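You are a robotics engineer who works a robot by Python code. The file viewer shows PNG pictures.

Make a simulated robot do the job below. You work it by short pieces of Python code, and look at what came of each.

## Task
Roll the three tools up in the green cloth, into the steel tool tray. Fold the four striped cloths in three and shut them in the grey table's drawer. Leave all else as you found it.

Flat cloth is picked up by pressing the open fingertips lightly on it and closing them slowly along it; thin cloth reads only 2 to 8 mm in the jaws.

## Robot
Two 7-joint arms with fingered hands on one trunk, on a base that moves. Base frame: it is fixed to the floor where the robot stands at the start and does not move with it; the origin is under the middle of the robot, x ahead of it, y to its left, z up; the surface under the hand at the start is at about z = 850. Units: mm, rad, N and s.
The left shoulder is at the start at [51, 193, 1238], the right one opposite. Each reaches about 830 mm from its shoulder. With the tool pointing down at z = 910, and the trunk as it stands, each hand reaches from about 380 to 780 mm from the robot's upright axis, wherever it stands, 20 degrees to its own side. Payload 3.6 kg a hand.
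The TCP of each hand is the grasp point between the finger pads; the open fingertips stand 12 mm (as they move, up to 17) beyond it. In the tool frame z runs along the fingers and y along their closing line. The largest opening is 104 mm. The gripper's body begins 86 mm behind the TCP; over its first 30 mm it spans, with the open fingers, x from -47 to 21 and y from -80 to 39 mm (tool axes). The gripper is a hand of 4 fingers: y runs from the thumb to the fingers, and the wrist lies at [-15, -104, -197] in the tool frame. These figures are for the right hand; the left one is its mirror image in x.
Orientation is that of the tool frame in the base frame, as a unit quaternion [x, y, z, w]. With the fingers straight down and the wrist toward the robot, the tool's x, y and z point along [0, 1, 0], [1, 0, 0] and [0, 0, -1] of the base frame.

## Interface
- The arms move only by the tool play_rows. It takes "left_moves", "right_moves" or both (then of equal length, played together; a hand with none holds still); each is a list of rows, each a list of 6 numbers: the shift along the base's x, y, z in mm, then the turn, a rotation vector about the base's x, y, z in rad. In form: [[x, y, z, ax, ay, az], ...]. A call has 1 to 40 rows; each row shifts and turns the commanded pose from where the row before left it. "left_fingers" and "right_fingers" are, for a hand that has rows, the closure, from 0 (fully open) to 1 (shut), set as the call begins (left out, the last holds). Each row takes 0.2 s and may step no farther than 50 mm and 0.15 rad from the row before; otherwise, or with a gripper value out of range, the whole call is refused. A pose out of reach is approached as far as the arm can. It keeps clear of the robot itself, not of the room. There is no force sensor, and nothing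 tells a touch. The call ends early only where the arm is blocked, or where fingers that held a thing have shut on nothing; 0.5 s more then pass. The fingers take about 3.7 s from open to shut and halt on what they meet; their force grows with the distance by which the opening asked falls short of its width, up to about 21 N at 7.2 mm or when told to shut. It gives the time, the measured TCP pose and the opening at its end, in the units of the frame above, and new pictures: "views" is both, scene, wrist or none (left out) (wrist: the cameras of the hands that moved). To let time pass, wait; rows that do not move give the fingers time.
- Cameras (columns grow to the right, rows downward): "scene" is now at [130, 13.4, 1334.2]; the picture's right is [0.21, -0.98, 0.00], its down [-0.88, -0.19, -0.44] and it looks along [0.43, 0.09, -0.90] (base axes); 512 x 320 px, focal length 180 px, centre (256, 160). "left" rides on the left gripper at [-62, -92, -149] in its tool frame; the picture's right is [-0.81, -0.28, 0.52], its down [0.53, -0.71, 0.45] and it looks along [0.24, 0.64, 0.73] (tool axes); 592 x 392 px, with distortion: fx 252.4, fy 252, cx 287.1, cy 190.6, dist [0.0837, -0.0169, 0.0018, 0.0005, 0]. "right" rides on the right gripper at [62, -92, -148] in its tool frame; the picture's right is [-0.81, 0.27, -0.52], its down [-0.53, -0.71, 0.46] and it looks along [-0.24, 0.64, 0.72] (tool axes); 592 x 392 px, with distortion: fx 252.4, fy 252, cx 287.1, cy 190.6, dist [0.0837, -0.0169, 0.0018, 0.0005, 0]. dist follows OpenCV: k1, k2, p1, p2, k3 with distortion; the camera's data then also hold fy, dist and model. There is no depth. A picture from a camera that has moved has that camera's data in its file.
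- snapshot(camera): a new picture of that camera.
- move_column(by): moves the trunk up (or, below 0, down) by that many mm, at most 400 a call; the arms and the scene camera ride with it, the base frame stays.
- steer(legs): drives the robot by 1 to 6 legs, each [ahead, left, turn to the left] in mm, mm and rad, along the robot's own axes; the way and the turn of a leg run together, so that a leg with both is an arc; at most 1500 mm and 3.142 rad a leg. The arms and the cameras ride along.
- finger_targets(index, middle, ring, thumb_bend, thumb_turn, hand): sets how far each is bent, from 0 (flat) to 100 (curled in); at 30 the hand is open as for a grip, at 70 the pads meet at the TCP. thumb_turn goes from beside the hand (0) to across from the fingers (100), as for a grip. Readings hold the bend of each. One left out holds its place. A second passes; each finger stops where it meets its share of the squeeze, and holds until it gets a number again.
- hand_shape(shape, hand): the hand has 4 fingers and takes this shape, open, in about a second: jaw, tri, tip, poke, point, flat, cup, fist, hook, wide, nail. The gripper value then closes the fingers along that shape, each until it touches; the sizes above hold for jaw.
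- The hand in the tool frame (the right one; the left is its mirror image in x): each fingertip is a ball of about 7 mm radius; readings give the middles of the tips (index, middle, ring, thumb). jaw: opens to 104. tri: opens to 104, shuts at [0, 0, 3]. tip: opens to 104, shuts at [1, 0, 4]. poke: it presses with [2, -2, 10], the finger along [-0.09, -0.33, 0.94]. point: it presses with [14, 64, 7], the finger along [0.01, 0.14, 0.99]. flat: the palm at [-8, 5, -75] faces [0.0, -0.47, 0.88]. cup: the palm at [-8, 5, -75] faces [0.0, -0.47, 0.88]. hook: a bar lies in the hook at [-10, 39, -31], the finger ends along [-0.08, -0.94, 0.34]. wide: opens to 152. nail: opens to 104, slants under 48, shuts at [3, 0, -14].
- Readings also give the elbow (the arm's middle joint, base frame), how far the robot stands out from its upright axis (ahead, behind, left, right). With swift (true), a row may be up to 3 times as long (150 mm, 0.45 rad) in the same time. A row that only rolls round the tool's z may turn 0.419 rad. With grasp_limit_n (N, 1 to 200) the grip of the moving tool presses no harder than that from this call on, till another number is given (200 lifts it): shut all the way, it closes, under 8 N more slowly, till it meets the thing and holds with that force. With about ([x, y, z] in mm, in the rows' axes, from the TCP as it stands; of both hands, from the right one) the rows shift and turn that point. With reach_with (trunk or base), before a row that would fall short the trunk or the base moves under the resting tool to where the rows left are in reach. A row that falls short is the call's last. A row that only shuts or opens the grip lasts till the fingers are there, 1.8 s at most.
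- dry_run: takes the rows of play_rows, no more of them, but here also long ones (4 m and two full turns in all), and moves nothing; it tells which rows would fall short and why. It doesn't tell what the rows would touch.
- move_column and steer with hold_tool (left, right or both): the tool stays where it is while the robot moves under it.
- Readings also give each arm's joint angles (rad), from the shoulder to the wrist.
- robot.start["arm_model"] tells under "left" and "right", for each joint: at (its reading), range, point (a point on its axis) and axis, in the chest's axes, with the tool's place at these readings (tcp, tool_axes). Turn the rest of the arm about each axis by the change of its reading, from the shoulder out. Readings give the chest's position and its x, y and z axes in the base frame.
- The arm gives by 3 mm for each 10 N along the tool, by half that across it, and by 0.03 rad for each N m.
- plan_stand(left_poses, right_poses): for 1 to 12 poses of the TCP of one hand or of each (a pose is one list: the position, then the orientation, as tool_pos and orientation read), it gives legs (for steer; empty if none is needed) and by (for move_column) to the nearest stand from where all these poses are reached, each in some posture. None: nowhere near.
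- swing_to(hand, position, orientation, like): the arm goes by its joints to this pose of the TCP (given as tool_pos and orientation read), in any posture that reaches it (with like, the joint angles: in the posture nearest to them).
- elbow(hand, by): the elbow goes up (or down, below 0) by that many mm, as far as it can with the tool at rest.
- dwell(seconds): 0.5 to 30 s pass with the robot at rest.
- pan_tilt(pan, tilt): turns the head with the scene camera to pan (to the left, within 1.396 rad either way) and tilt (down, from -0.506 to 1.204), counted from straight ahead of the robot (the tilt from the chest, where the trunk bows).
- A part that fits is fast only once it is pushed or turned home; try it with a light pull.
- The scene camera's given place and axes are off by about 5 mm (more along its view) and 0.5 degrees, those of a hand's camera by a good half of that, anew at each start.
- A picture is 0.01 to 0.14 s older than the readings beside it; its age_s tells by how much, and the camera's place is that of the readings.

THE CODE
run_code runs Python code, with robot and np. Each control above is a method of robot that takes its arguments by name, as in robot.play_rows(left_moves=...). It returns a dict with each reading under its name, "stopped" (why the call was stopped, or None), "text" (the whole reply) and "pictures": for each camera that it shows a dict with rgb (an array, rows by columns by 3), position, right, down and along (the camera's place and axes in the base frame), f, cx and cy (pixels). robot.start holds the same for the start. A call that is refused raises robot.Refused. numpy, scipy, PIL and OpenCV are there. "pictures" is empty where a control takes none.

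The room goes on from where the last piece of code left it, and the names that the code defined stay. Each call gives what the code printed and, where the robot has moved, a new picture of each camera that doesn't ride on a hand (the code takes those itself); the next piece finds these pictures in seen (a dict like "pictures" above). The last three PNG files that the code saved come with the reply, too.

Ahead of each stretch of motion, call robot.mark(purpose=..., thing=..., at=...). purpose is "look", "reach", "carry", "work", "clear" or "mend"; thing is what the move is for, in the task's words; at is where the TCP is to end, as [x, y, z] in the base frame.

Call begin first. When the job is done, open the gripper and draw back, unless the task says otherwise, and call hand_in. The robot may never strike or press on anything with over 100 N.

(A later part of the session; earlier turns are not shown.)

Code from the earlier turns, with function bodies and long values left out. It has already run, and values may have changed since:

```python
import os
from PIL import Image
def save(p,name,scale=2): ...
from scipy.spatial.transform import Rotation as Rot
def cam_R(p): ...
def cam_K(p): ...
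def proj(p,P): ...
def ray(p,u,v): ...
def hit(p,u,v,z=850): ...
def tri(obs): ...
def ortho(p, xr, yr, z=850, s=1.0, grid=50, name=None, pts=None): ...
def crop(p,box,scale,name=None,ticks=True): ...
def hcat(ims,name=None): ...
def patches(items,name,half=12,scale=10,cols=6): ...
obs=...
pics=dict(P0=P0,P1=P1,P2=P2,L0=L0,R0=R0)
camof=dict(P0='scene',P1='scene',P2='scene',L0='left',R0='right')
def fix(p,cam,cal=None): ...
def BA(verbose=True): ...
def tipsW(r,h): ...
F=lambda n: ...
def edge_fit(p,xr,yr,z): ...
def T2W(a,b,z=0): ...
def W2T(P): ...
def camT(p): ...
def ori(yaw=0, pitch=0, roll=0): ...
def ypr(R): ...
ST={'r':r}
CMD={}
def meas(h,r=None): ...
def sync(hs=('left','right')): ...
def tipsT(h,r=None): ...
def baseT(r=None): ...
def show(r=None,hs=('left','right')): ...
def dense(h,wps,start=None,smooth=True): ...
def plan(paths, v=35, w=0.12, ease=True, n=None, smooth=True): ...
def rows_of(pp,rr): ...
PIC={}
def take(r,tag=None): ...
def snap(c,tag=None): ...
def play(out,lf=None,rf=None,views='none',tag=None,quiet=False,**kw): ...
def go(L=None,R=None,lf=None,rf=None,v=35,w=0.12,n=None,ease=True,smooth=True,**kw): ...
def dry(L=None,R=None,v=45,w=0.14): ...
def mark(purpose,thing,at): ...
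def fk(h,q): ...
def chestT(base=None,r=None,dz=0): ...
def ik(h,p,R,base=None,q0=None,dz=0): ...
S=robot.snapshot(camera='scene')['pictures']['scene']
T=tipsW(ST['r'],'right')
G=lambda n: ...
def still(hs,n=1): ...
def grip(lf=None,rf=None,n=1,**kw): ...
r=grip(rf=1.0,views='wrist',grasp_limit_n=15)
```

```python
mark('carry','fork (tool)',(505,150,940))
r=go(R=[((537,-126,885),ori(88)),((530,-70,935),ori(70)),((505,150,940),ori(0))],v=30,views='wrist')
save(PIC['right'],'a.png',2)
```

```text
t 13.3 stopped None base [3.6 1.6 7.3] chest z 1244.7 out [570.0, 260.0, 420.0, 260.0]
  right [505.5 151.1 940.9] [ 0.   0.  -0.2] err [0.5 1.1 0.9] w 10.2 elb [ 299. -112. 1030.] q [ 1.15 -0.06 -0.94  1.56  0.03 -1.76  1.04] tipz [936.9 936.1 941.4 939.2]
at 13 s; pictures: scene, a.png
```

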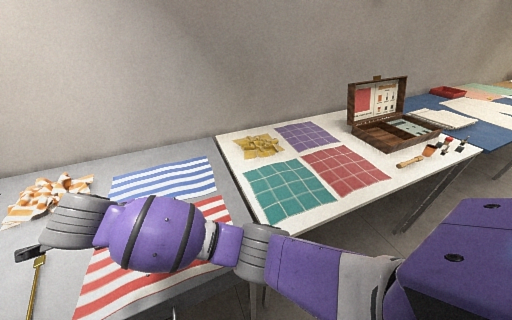

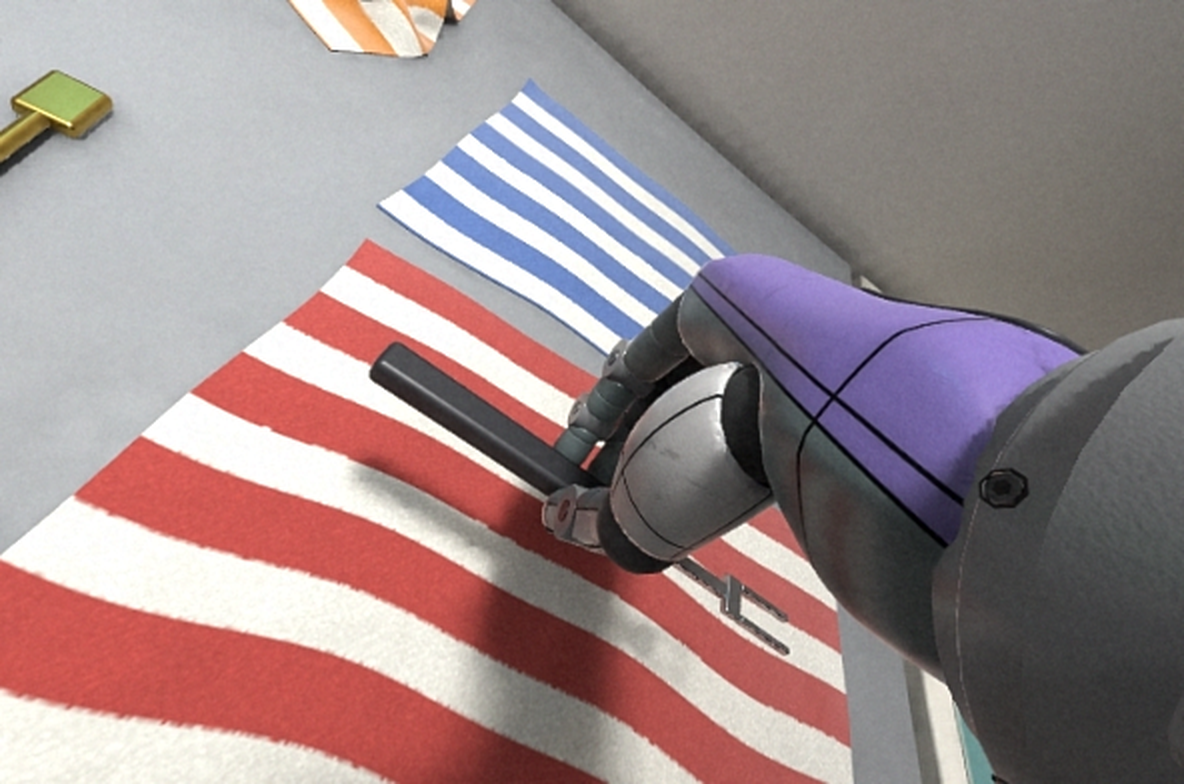

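```python
def head(pan,tilt,tag=None):
    r=robot.pan_tilt(pan=pan,tilt=tilt);ST['r']=r;take(r,tag);return r
def leg_to(a,b,hd,frm=None):
    b0=baseT() if frm is None else frm
    d=np.array([a-b0[0],b-b0[1]]);h0=np.radians(b0[2]);t=np.radians(hd-b0[2])
    loc=np.array([[np.cos(h0),np.sin(h0)],[-np.sin(h0),np.cos(h0)]])@d
    if abs(t)>1e-4:
        V=np.array([[np.sin(t),-(1-np.cos(t))],[1-np.cos(t),np.sin(t)]])/t
        loc=np.linalg.solve(V,loc)
    return [float(loc[0]),float(loc[1]),float(t)]
def drive(*targets,tag=None,**kw):
    legs=[];frm=baseT()
    for t in targets: legs.append(leg_to(*t,frm=frm));frm=np.array(t,float)
    r=robot.steer(legs=legs,**kw);ST['r']=r;sync();take(r,tag);show(r);return r
mark('carry','fork (tool)',(510,750,940))
head(0.05,0.85)
r=drive((10,600,7.3),tag='g0')
save(PIC['scene'],'a.png',3)
ortho(PIC['scene'],(300,1100),(250,1150),851,1.4,name='b.png')
snap('right','g0');save(PIC['right'],'c.png',2)
```

```text
t 20.4 stopped None base [  8.4 595.    7.3] chest z 1244.7 out [570.0, 260.0, 420.0, 260.0]
  left [318.4 932.1 938.5] [ 7.4 -0.   0. ] err [0. 0. 0.] w 103.6 elb [-23. 946. 969.] q [ 0.14  0.5   0.34  2.48  0.57 -1.63  0.2 ] tipz [935.6 933.8 938.3 936. ]
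  right [511.8 747.5 940.9] [ 0.1  0.  -0.2] err [0. 0. 0.] w 8.2 elb [ 306.  485. 1030.] q [ 1.15 -0.06 -0.94  1.56  0.03 -1.76  1.04] tipz [936.7 936.8 940.4 937.9]
at 20 s; pictures: scene, a.png, b.png, c.png
```

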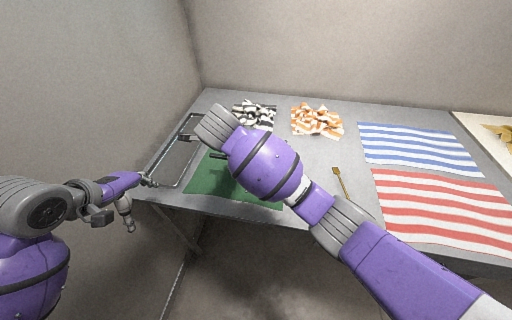

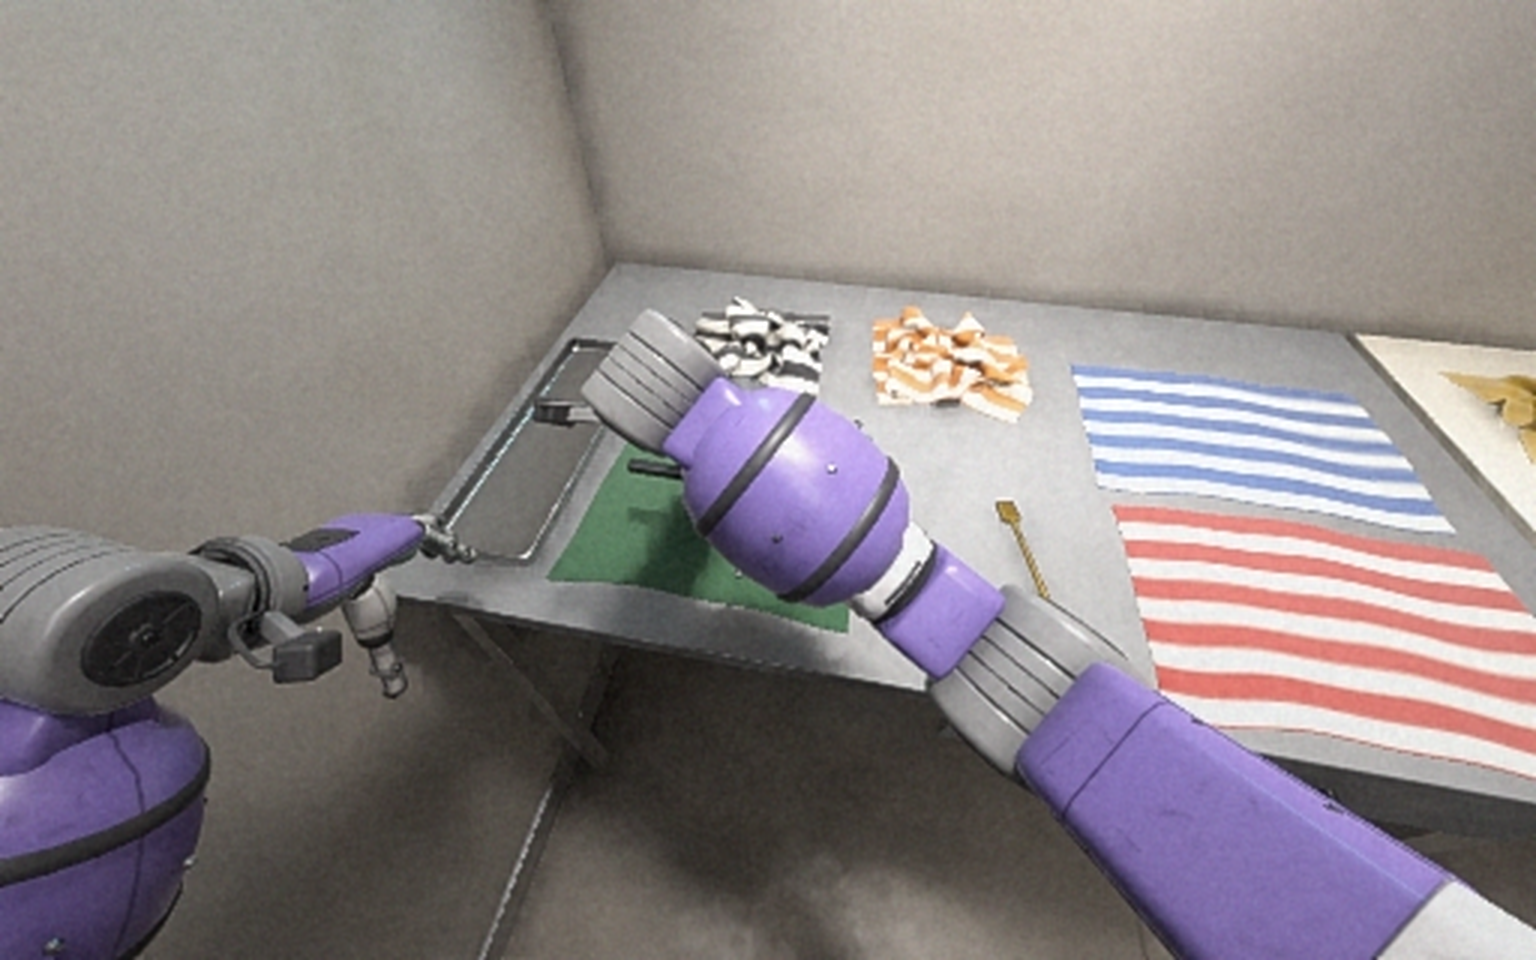

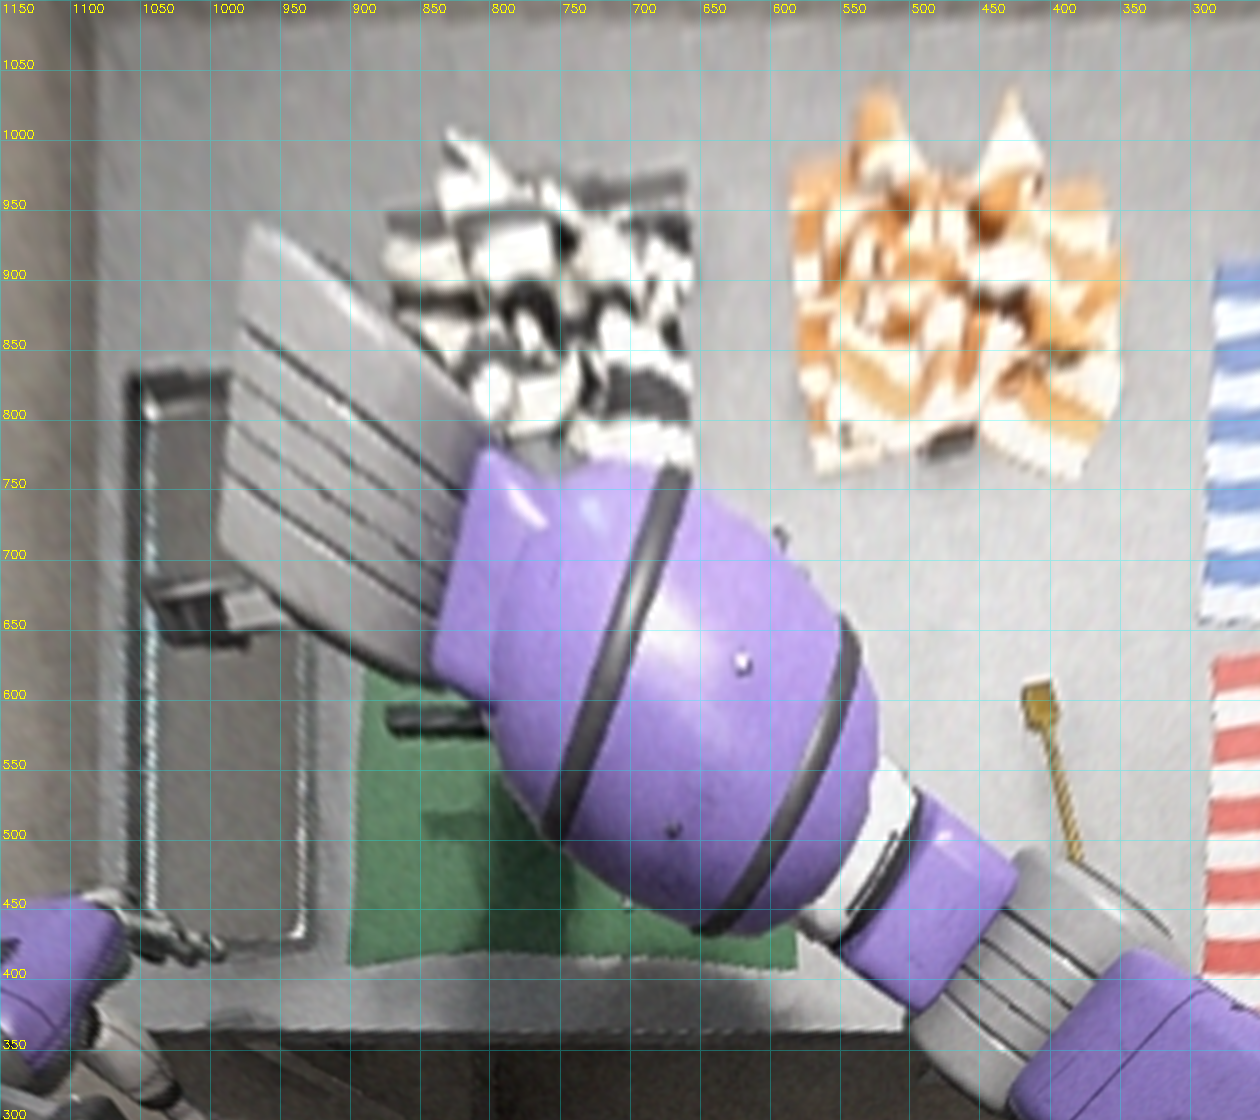

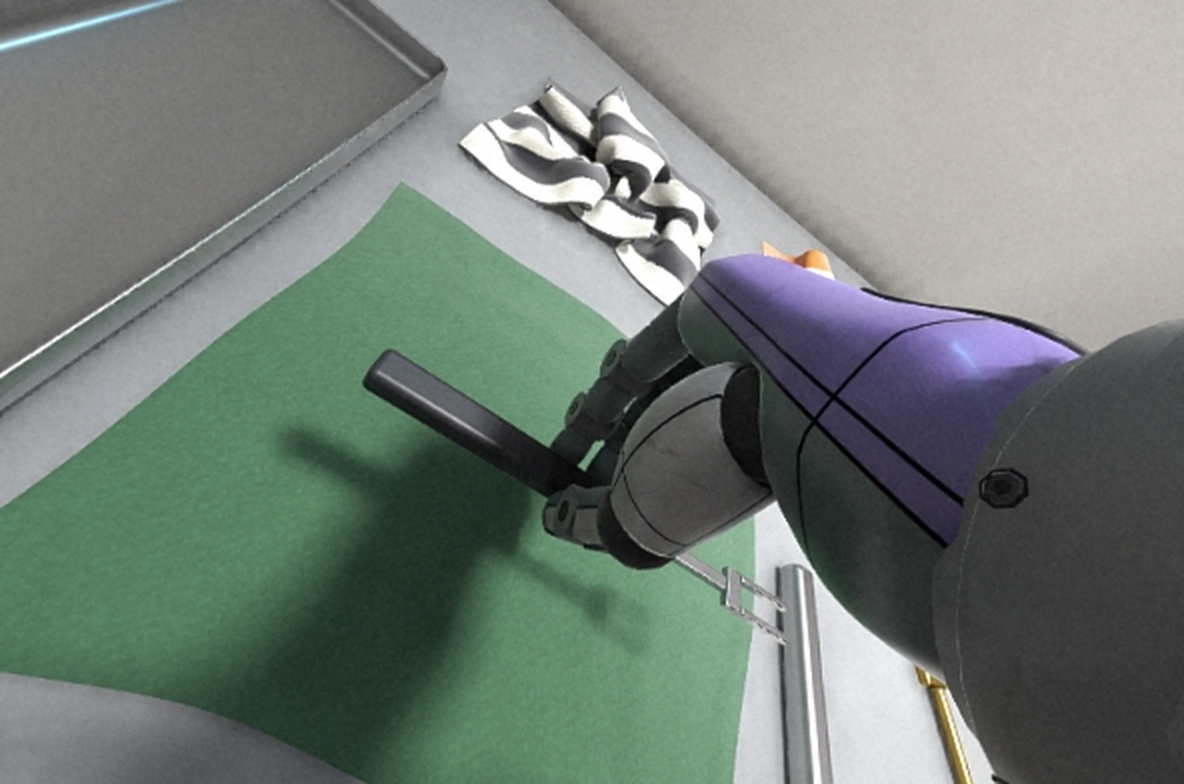

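```python
mark('carry','fork (tool)',(502,756,865))
r=go(R=[((502,756,865),ori(0))],v=18)
mark('clear','fork (tool)',(502,756,865))
r=grip(rf=0.78,views='wrist')
save(PIC['right'],'a.png',2)
print(ik('left',(515,548,900),ori(-88)));print(ik('right',(525,392,900),ori(102)))
dry(L=[((420,800,950),ori(-40)),((515,548,920),ori(-88)),((515,548,862),ori(-88))],R=[((502,700,930),ori(10)),((525,392,910),ori(102)),((525,392,862),ori(102))])
```

```text
t 22.2 stopped None base [  8.4 595.2   7.3] chest z 1245.0 out [560.0, 260.0, 420.0, 260.0]
  right [502.1 757.  864.3] [ 0.1  0.  -0.2] err [ 0.1  1.  -0.7] w 8.2 elb [ 298.  474. 1019.] q [ 1.12 -0.02 -1.11  1.44  0.05 -1.58  1.2 ] tipz [860.1 860.2 863.8 861.3]
t 23.3 stopped None base [  8.4 595.2   7.3] chest z 1245.0 out [570.0, 260.0, 420.0, 260.0]
  right [501.9 756.7 864.8] [ 0.1  0.  -0.2] err [-0.1  0.7 -0.2] w 20.5 elb [ 298.  474. 1019.] q [ 1.12 -0.02 -1.11  1.45  0.05 -1.58  1.2 ] tipz [860.4 860.7 865.1 861.7]
(array([ 1.092, -0.218, -0.396,  1.168,  0.705, -1.625, -1.069]), np.float64(0.00590105000557195), array([[  41.093,  727.699, 1237.772],
       [  32.413,  795.142, 1237.772],
       [  94.927,  782.735, 1169.216],
       [ 260.634,  745.364, 1028.973],
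       [ 352.53 ,  715.674, 1032.184],
       [ 526.256,  652.931, 1097.178],
       [ 527.398,  619.826, 1053.308]]))
(array([ 0.998,  0.601, -0.232,  1.293,  1.315, -1.816, -1.448]), np.float64(0.005239043681732684), array([[  72.903,  480.537, 1237.772],
       [  81.584,  413.094, 1237.772],
       [ 133.298,  366.372, 1175.357],
       [ 278.348,  266.026, 1043.186],
       [ 374.978,  263.494, 1045.242],
       [ 561.434,  292.902, 1097.181],
       [ 554.532,  325.273, 1053.29 ]]))
every row is in reach
left fingertips at the last pose, as now bent (base frame): [[570.0, 421.0, 859.0], [586.0, 418.0, 858.0], [603.0, 416.0, 862.0], [586.0, 537.0, 860.0]]
right fingertips at the last pose, as now bent (base frame): [[562.0, 340.0, 858.0], [580.0, 341.0, 858.0], [597.0, 342.0, 862.0], [572.0, 302.0, 859.0]]
at 23 s; pictures: scene, a.png
```

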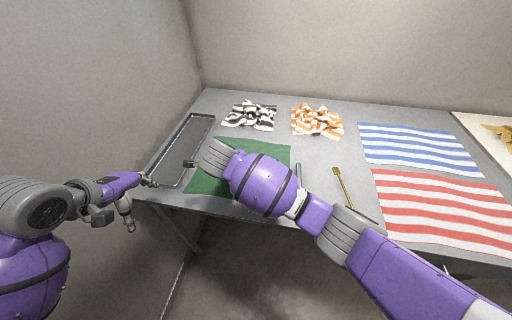

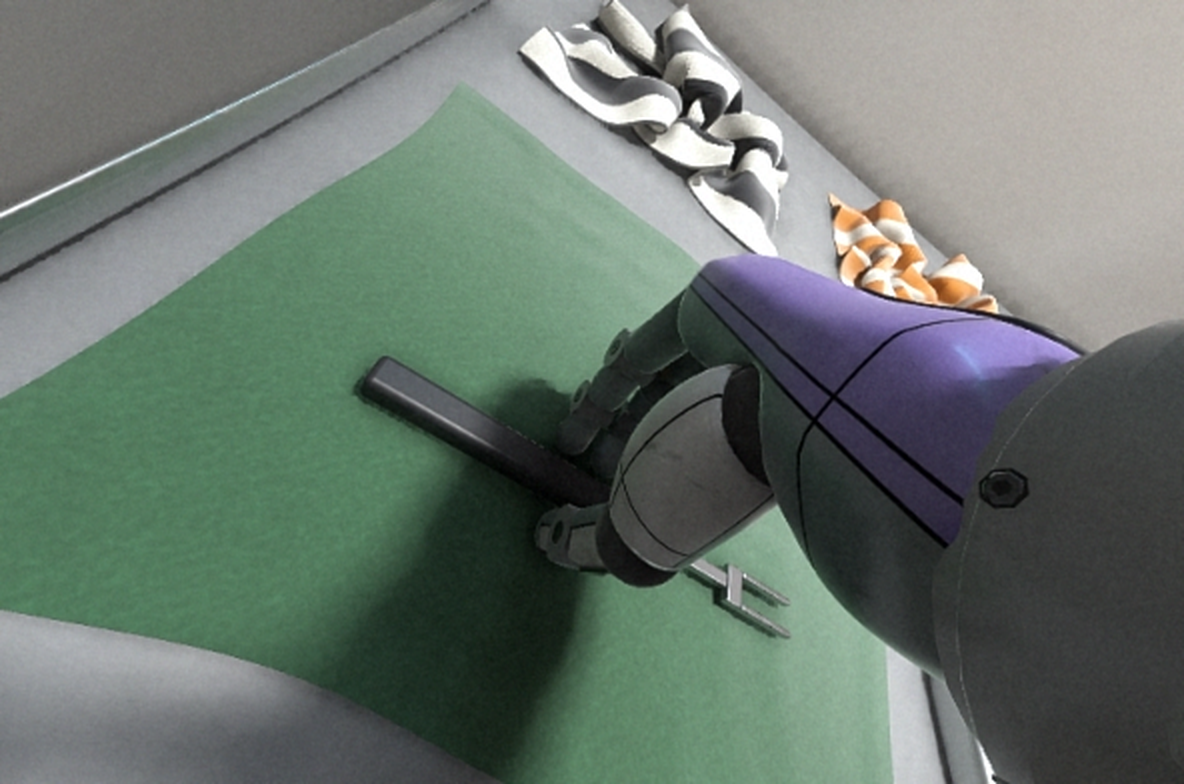

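```python
mark('reach','brass tool and steel tool',(528,390,900))
r=go(L=[((335,915,942),ori(0)),((420,780,945),ori(-35)),((505,580,925),ori(-82)),((512,560,912),ori(-88))],
     R=[((502,756,895),ori(0)),((512,620,925),ori(35)),((526,410,912),ori(95)),((528,390,900),ori(102))],lf=0.6,v=40,w=0.13,views='both',tag='t1')
hcat([ortho(PIC['right'],(380,660),(320,480),855,3.0,grid=0),ortho(PIC['left'],(380,660),(470,630),859,3.0,grid=0)],'c.png')
ortho(PIC['right'],(380,660),(320,480),855,3.0,grid=20,name='a1.png');ortho(PIC['left'],(380,660),(470,630),859,3.0,grid=20,name='a2.png')
hcat([np.array(Image.open('a1.png')),np.array(Image.open('a2.png'))],'c.png')
save(PIC['right'],'a.png',2);save(PIC['left'],'b.png',2)
os.utime('c.png')
```

```text
t 27.2 stopped None base [  8.4 595.2   7.3] chest z 1245.1 out [570.0, 260.0, 260.0, 500.0]
  left [511.9 560.8 911.6] [-88.3  -0.1  -0. ] err [-0.1  0.8 -0.4] w 41.2 elb [ 282.  815. 1050.] q [ 1.23  0.02 -0.77  1.23  1.1  -1.45 -0.88] tipz [907.7 907.6 910.9 909.1]
  right [527.6 391.2 900.2] [102.    0.1  -0. ] err [-0.4  1.2  0.2] w 20.8 elb [ 286.  214. 1107.] q [ 1.21  0.86 -0.81  1.27  1.74 -1.49 -1.44] tipz [895.8 896.1 900.6 897.1]
at 27 s; pictures: scene, a.png, b.png, c.png
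```

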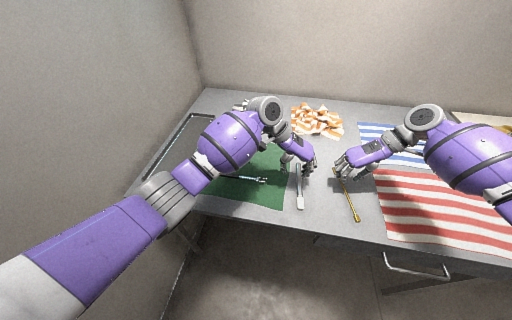

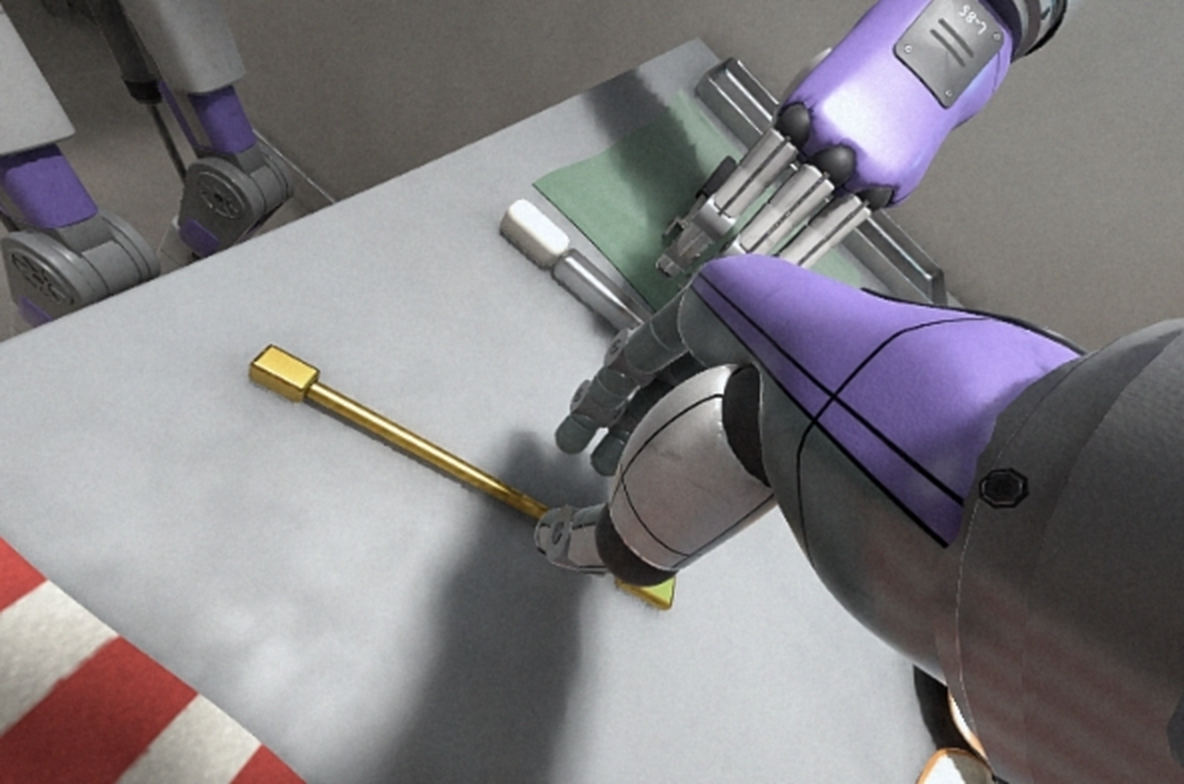

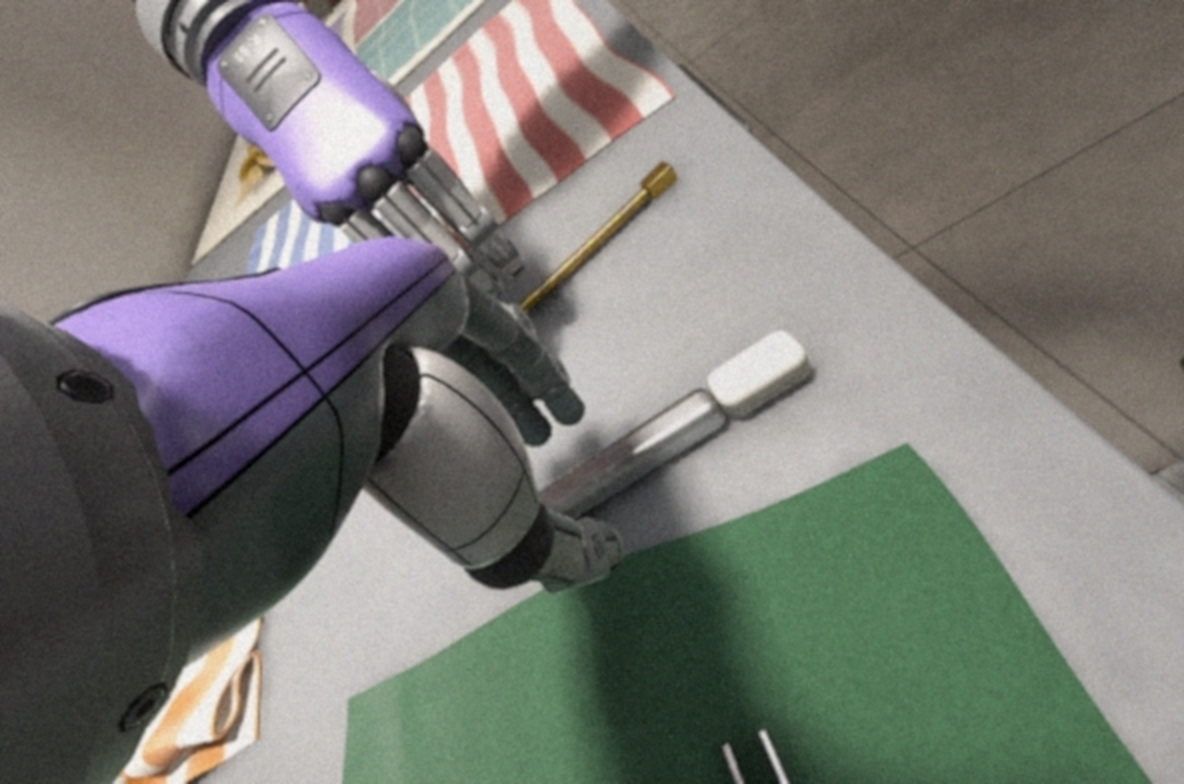

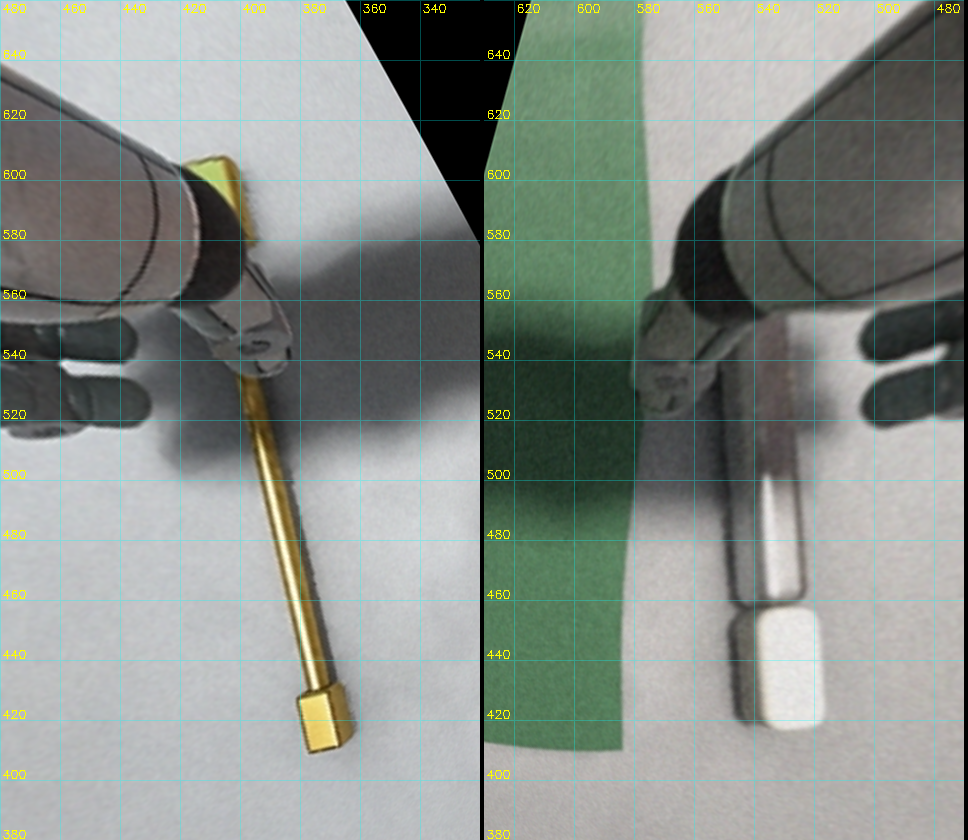

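```python
Lc,Rc,Sc=PIC['t1l'],PIC['t1r'],PIC['t1s']
hcat([crop(Rc,(115,90,300,220),4),crop(Lc,(260,70,420,270),4)],'a.png')
crop(Sc,(230,150,380,235),9,'b.png')
print('brass small head top',tri([(Rc,142,182.5),(Lc,329,87.5)]))
print('white head top',tri([(Rc,268.5,112.5),(Lc,378.5,183)]))
print('green corner',tri([(Rc,266,92),(Lc,453,221.5)]))
```

```text
brass small head top (array([420.535, 371.874, 859.37 ]), [0.9657695029635478, 0.543922649711047])
white head top (array([435.829, 532.313, 865.426]), [0.03800270133217289, 0.03615252091156588])
green corner (array([408.676, 581.12 , 850.481]), [0.019807119552227873, 0.059568828663501404])
at 27 s; pictures: a.png, b.png
```

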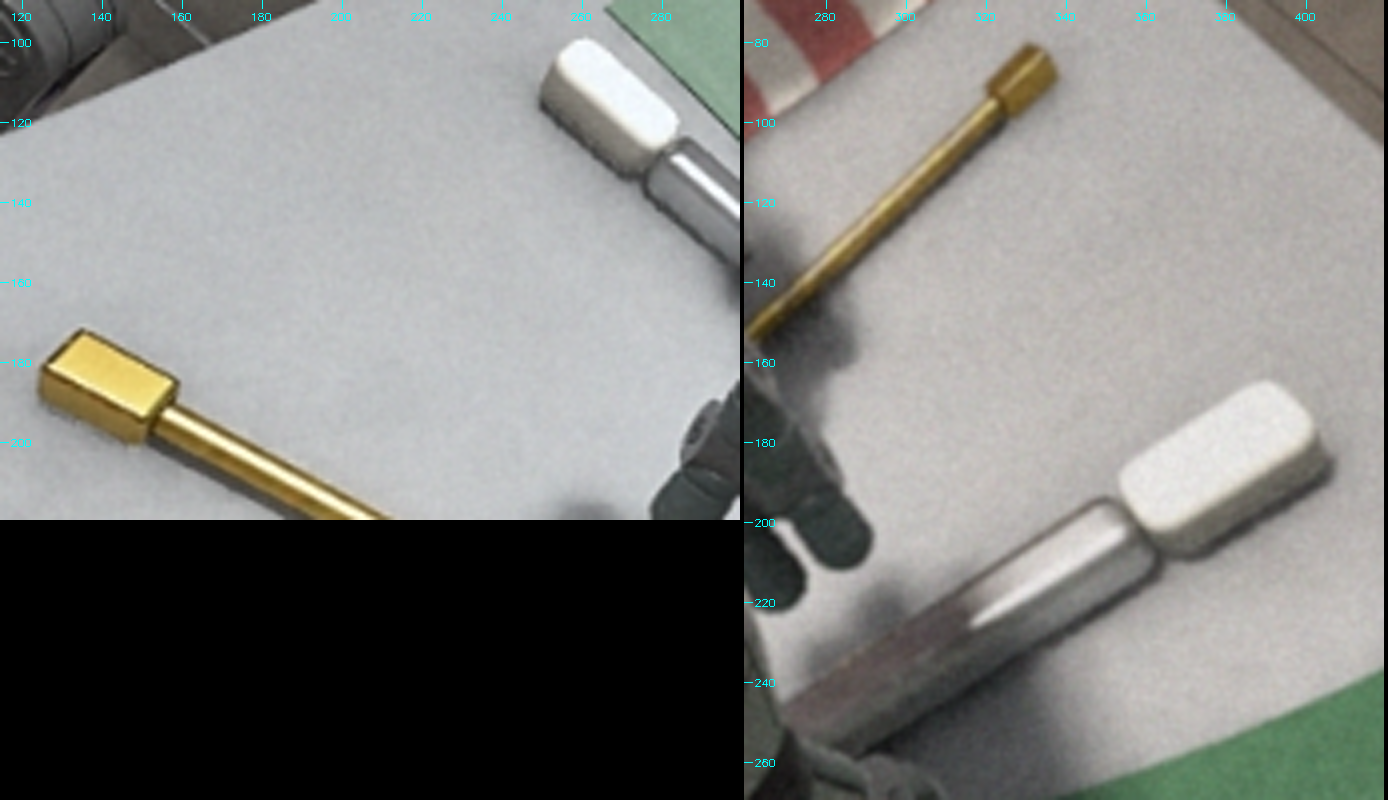

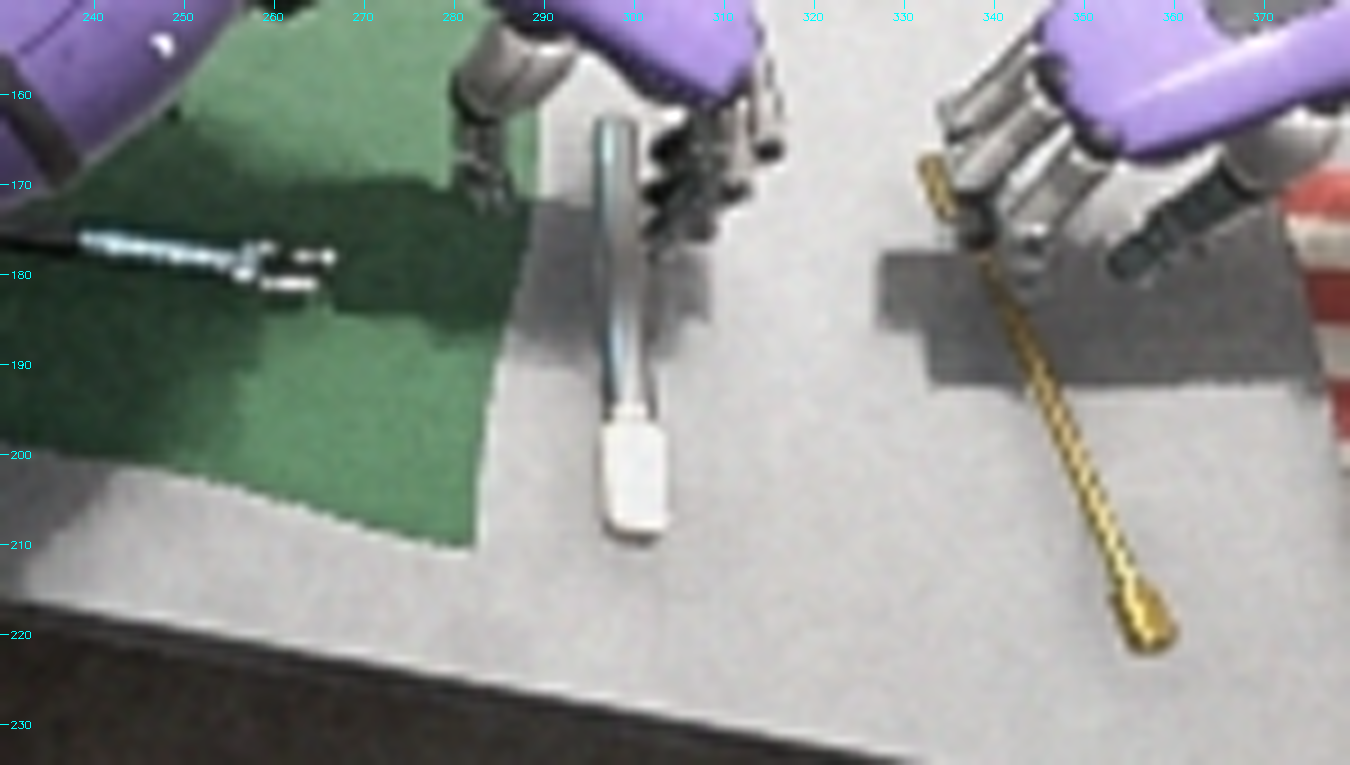

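```python
print(hit(Sc,297.8,163,864),hit(Sc,299,194,864),hit(Lc,352,203,860),hit(Lc,280,252,860),hit(Rc,158,193,854.7),hit(Rc,262,251,854.7))
mark('reach','brass tool and steel brush',(527,395,872))
r=robot.hand_shape(shape='nail',hand='right');ST['r']=r
print(r['right_fingertips'],r['right_width'])
r=go(L=[((511,541,890),ori(-87.5)),((511,538,863),ori(-87.5))],R=[((527,394,885),ori(102.3)),((527,394.5,868),ori(102.3))],lf=0.66,rf=0.83,n=9,views='wrist')
print(r['right_fingertips'],r['right_bend'],tipsT('right'))
save(PIC['right'],'a.png',2);save(PIC['left'],'b.png',2)
```

```text
[592.968 542.315 864.   ] [465.726 534.969 864.   ] [463.327 533.621 860.   ] [544.203 541.968 860.   ] [431.581 375.586 854.7  ] [524.691 395.63  854.7  ]
[[0.3, 59.0, 2.8], [-9.0, -3.3, -44.0], [-25.3, -6.5, -50.3], [0.5, -57.7, 2.3]] 99.0
t 30.4 stopped None base [  8.4 595.2   7.3] chest z 1245.0 out [570.0, 260.0, 260.0, 490.0]
  left [510.8 538.2 862.4] [-87.6  -0.    0. ] err [-0.2  0.2 -0.6] w 34.3 elb [ 279.  801. 1045.] q [ 1.22 -0.01 -0.87  1.1   1.12 -1.3  -0.93] tipz [858.1 858.9 862.5 859.9]
  right [526.5 395.2 867.9] [102.4  -0.    0. ] err [-0.5  0.7 -0.1] w 18.2 elb [ 285.  223. 1094.] q [ 1.18  0.82 -0.82  1.22  1.71 -1.45 -1.5 ] tipz [881.6 915.7 922.9 883.2]
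[[2.7, 16.0, -13.7], [-8.5, -4.0, -47.8], [-24.7, -6.4, -55.0], [3.2, -16.5, -15.3]] [73.0, 93.0, 95.0, 50.0, 100.0] [[520.388 410.285 881.6  ]
 [535.615 393.151 915.7  ]
 [551.952 394.279 922.9  ]
 [526.866 378.433 883.2  ]]
at 30 s; pictures: scene, a.png, b.png
```

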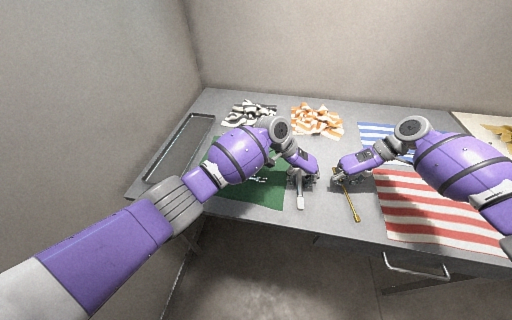

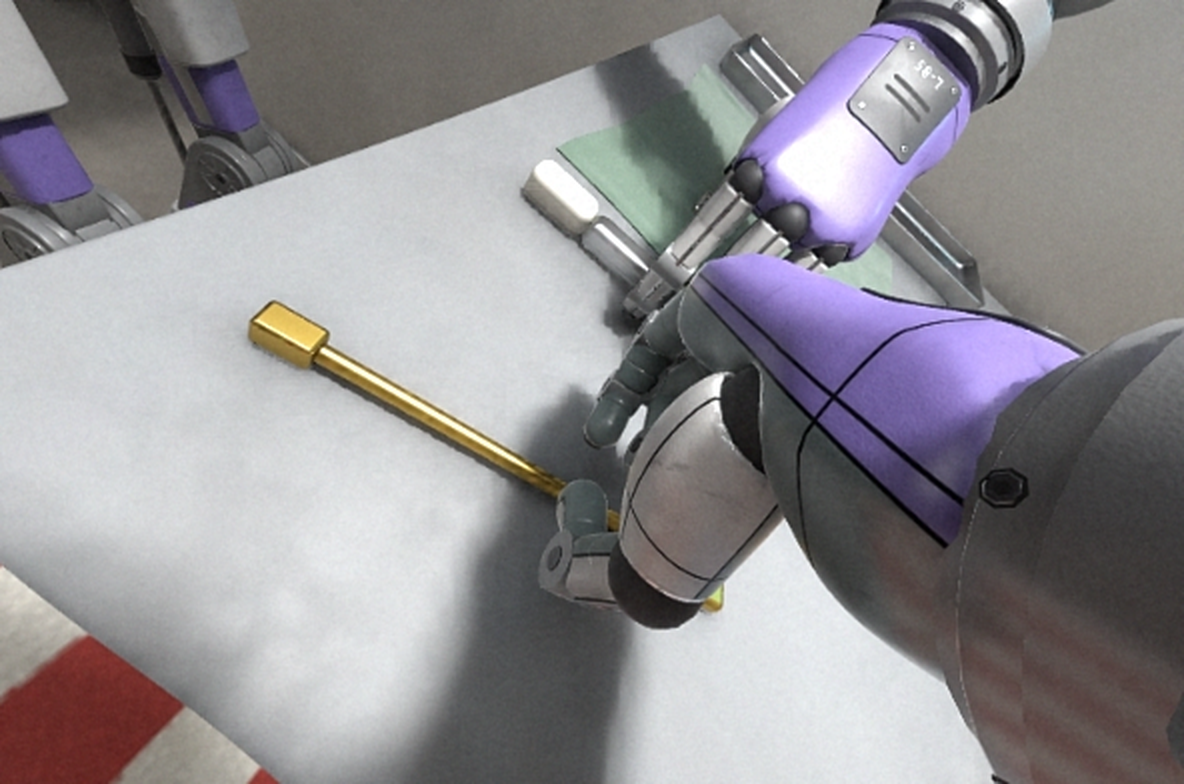

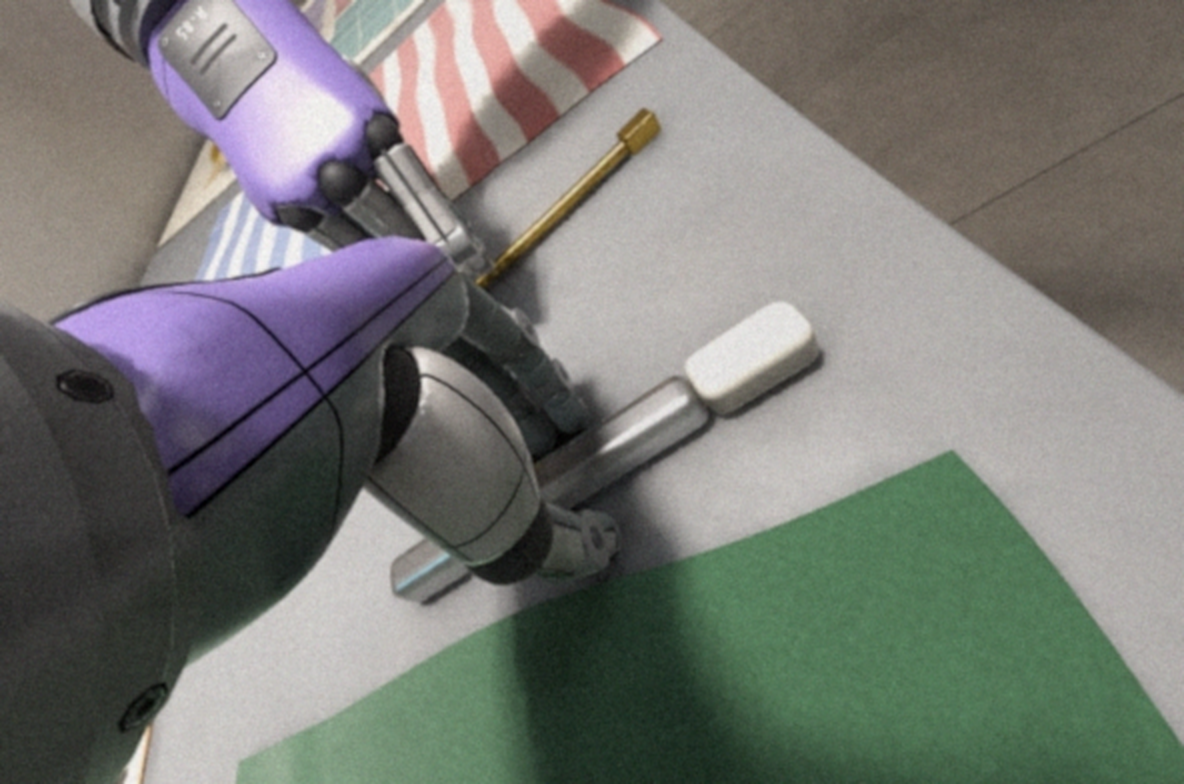

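```python
mark('reach','brass tool and steel brush',(530,396.5,841))
r=go(L=[(CMD['left'][0],None)],R=[((530,396.3,841),ori(102.3))],lf=1.0,n=7,views='wrist',grasp_limit_n=15)
print(r['right_fingertips'],tipsT('right'),r['left_fingertips'])
save(PIC['right'],'a.png',2)
```

```text
t 32.2 stopped None base [  8.4 595.2   7.3] chest z 1245.0 out [570.0, 260.0, 260.0, 480.0]
  left [510.7 538.6 862.5] [-87.6  -0.    0.1] err [-0.3  0.6 -0.5] w 10.2 elb [ 279.  801. 1045.] q [ 1.22 -0.01 -0.87  1.1   1.12 -1.3  -0.93] tipz [858.  858.7 861.9 859.6]
  right [530.  396.9 842.6] [102.4   0.1  -0. ] err [-0.   0.6  1.6] w 18.2 elb [ 288.  235. 1085.] q [ 1.16  0.78 -0.83  1.14  1.69 -1.43 -1.56] tipz [856.4 890.4 897.6 857.9]
[[2.9, 14.9, -13.8], [-8.5, -4.0, -47.8], [-24.7, -6.4, -55.0], [1.1, -17.4, -15.3]] [[523.949 410.803 856.429]
 [539.147 394.719 890.393]
 [555.488 395.833 897.589]
 [532.632 379.637 857.865]] [[-6.8, 10.6, 4.5], [11.0, 9.2, 3.8], [27.4, 8.1, 0.7], [-2.5, -17.0, 2.9]]
at 32 s; pictures: scene, a.png
```

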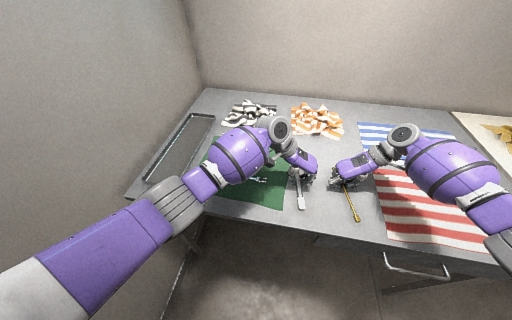

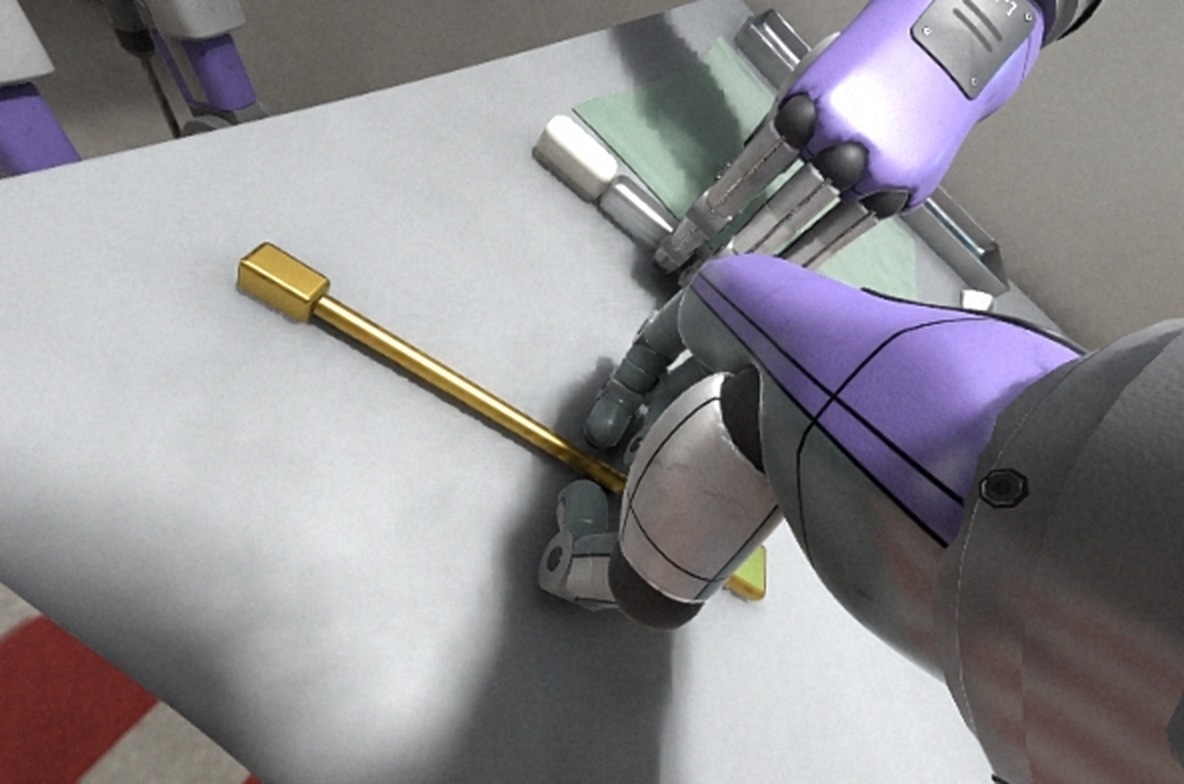

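```python
r=grip(rf=1.0,grasp_limit_n=5)
print(r['right_fingertips'],tipsT('right'))
mark('carry','brass tool and steel brush',(530,396,875))
r=go(L=[((511,538,895),None)],R=[((530,396.3,873),None)],n=4,ease=False,views='wrist')
print(r['right_fingertips'],r['left_fingertips'])
save(PIC['right'],'a.png',2);save(PIC['left'],'b.png',2)
```

```text
t 33.7 stopped None base [  8.4 595.2   7.3] chest z 1245.0 out [570.0, 260.0, 260.0, 480.0]
  right [530.  397.6 842.3] [102.4   0.1  -0. ] err [-0.   1.3  1.3] w 5.0 elb [ 288.  235. 1085.] q [ 1.16  0.78 -0.83  1.14  1.69 -1.43 -1.56] tipz [857.6 894.3 901.2 858.1]
[[4.1, 7.3, -15.3], [-9.2, -4.3, -52.0], [-24.5, -6.3, -58.9], [3.2, -10.3, -15.8]] [[524.417 403.827 857.614]
 [539.907 395.275 894.292]
 [555.282 396.587 901.189]
 [529.069 386.828 858.079]]
t 35.0 stopped None base [  8.4 595.2   7.3] chest z 1244.5 out [570.0, 260.0, 260.0, 490.0]
  left [511.3 539.1 895.1] [-87.6  -0.    0.1] err [0.3 1.1 0.1] w 9.9 elb [ 285.  807. 1052.] q [ 1.25  0.   -0.85  1.18  1.12 -1.36 -0.86] tipz [890.8 891.3 894.5 892.6]
  right [530.  397.1 873.6] [102.4  -0.    0. ] err [0.  0.8 0.6] w 3.3 elb [ 289.  224. 1098.] q [ 1.2   0.83 -0.85  1.22  1.73 -1.45 -1.49] tipz [887.2 930.9 937.7 889.4]
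[[4.5, 7.5, -13.6], [-8.6, -5.2, -57.3], [-24.8, -6.5, -64.1], [3.2, -10.3, -15.8]] [[-5.8, 11.5, 4.3], [11.0, 9.2, 3.8], [27.7, 8.4, 0.7], [-1.4, -15.4, 2.5]]
at 35 s; pictures: scene, a.png, b.png
```

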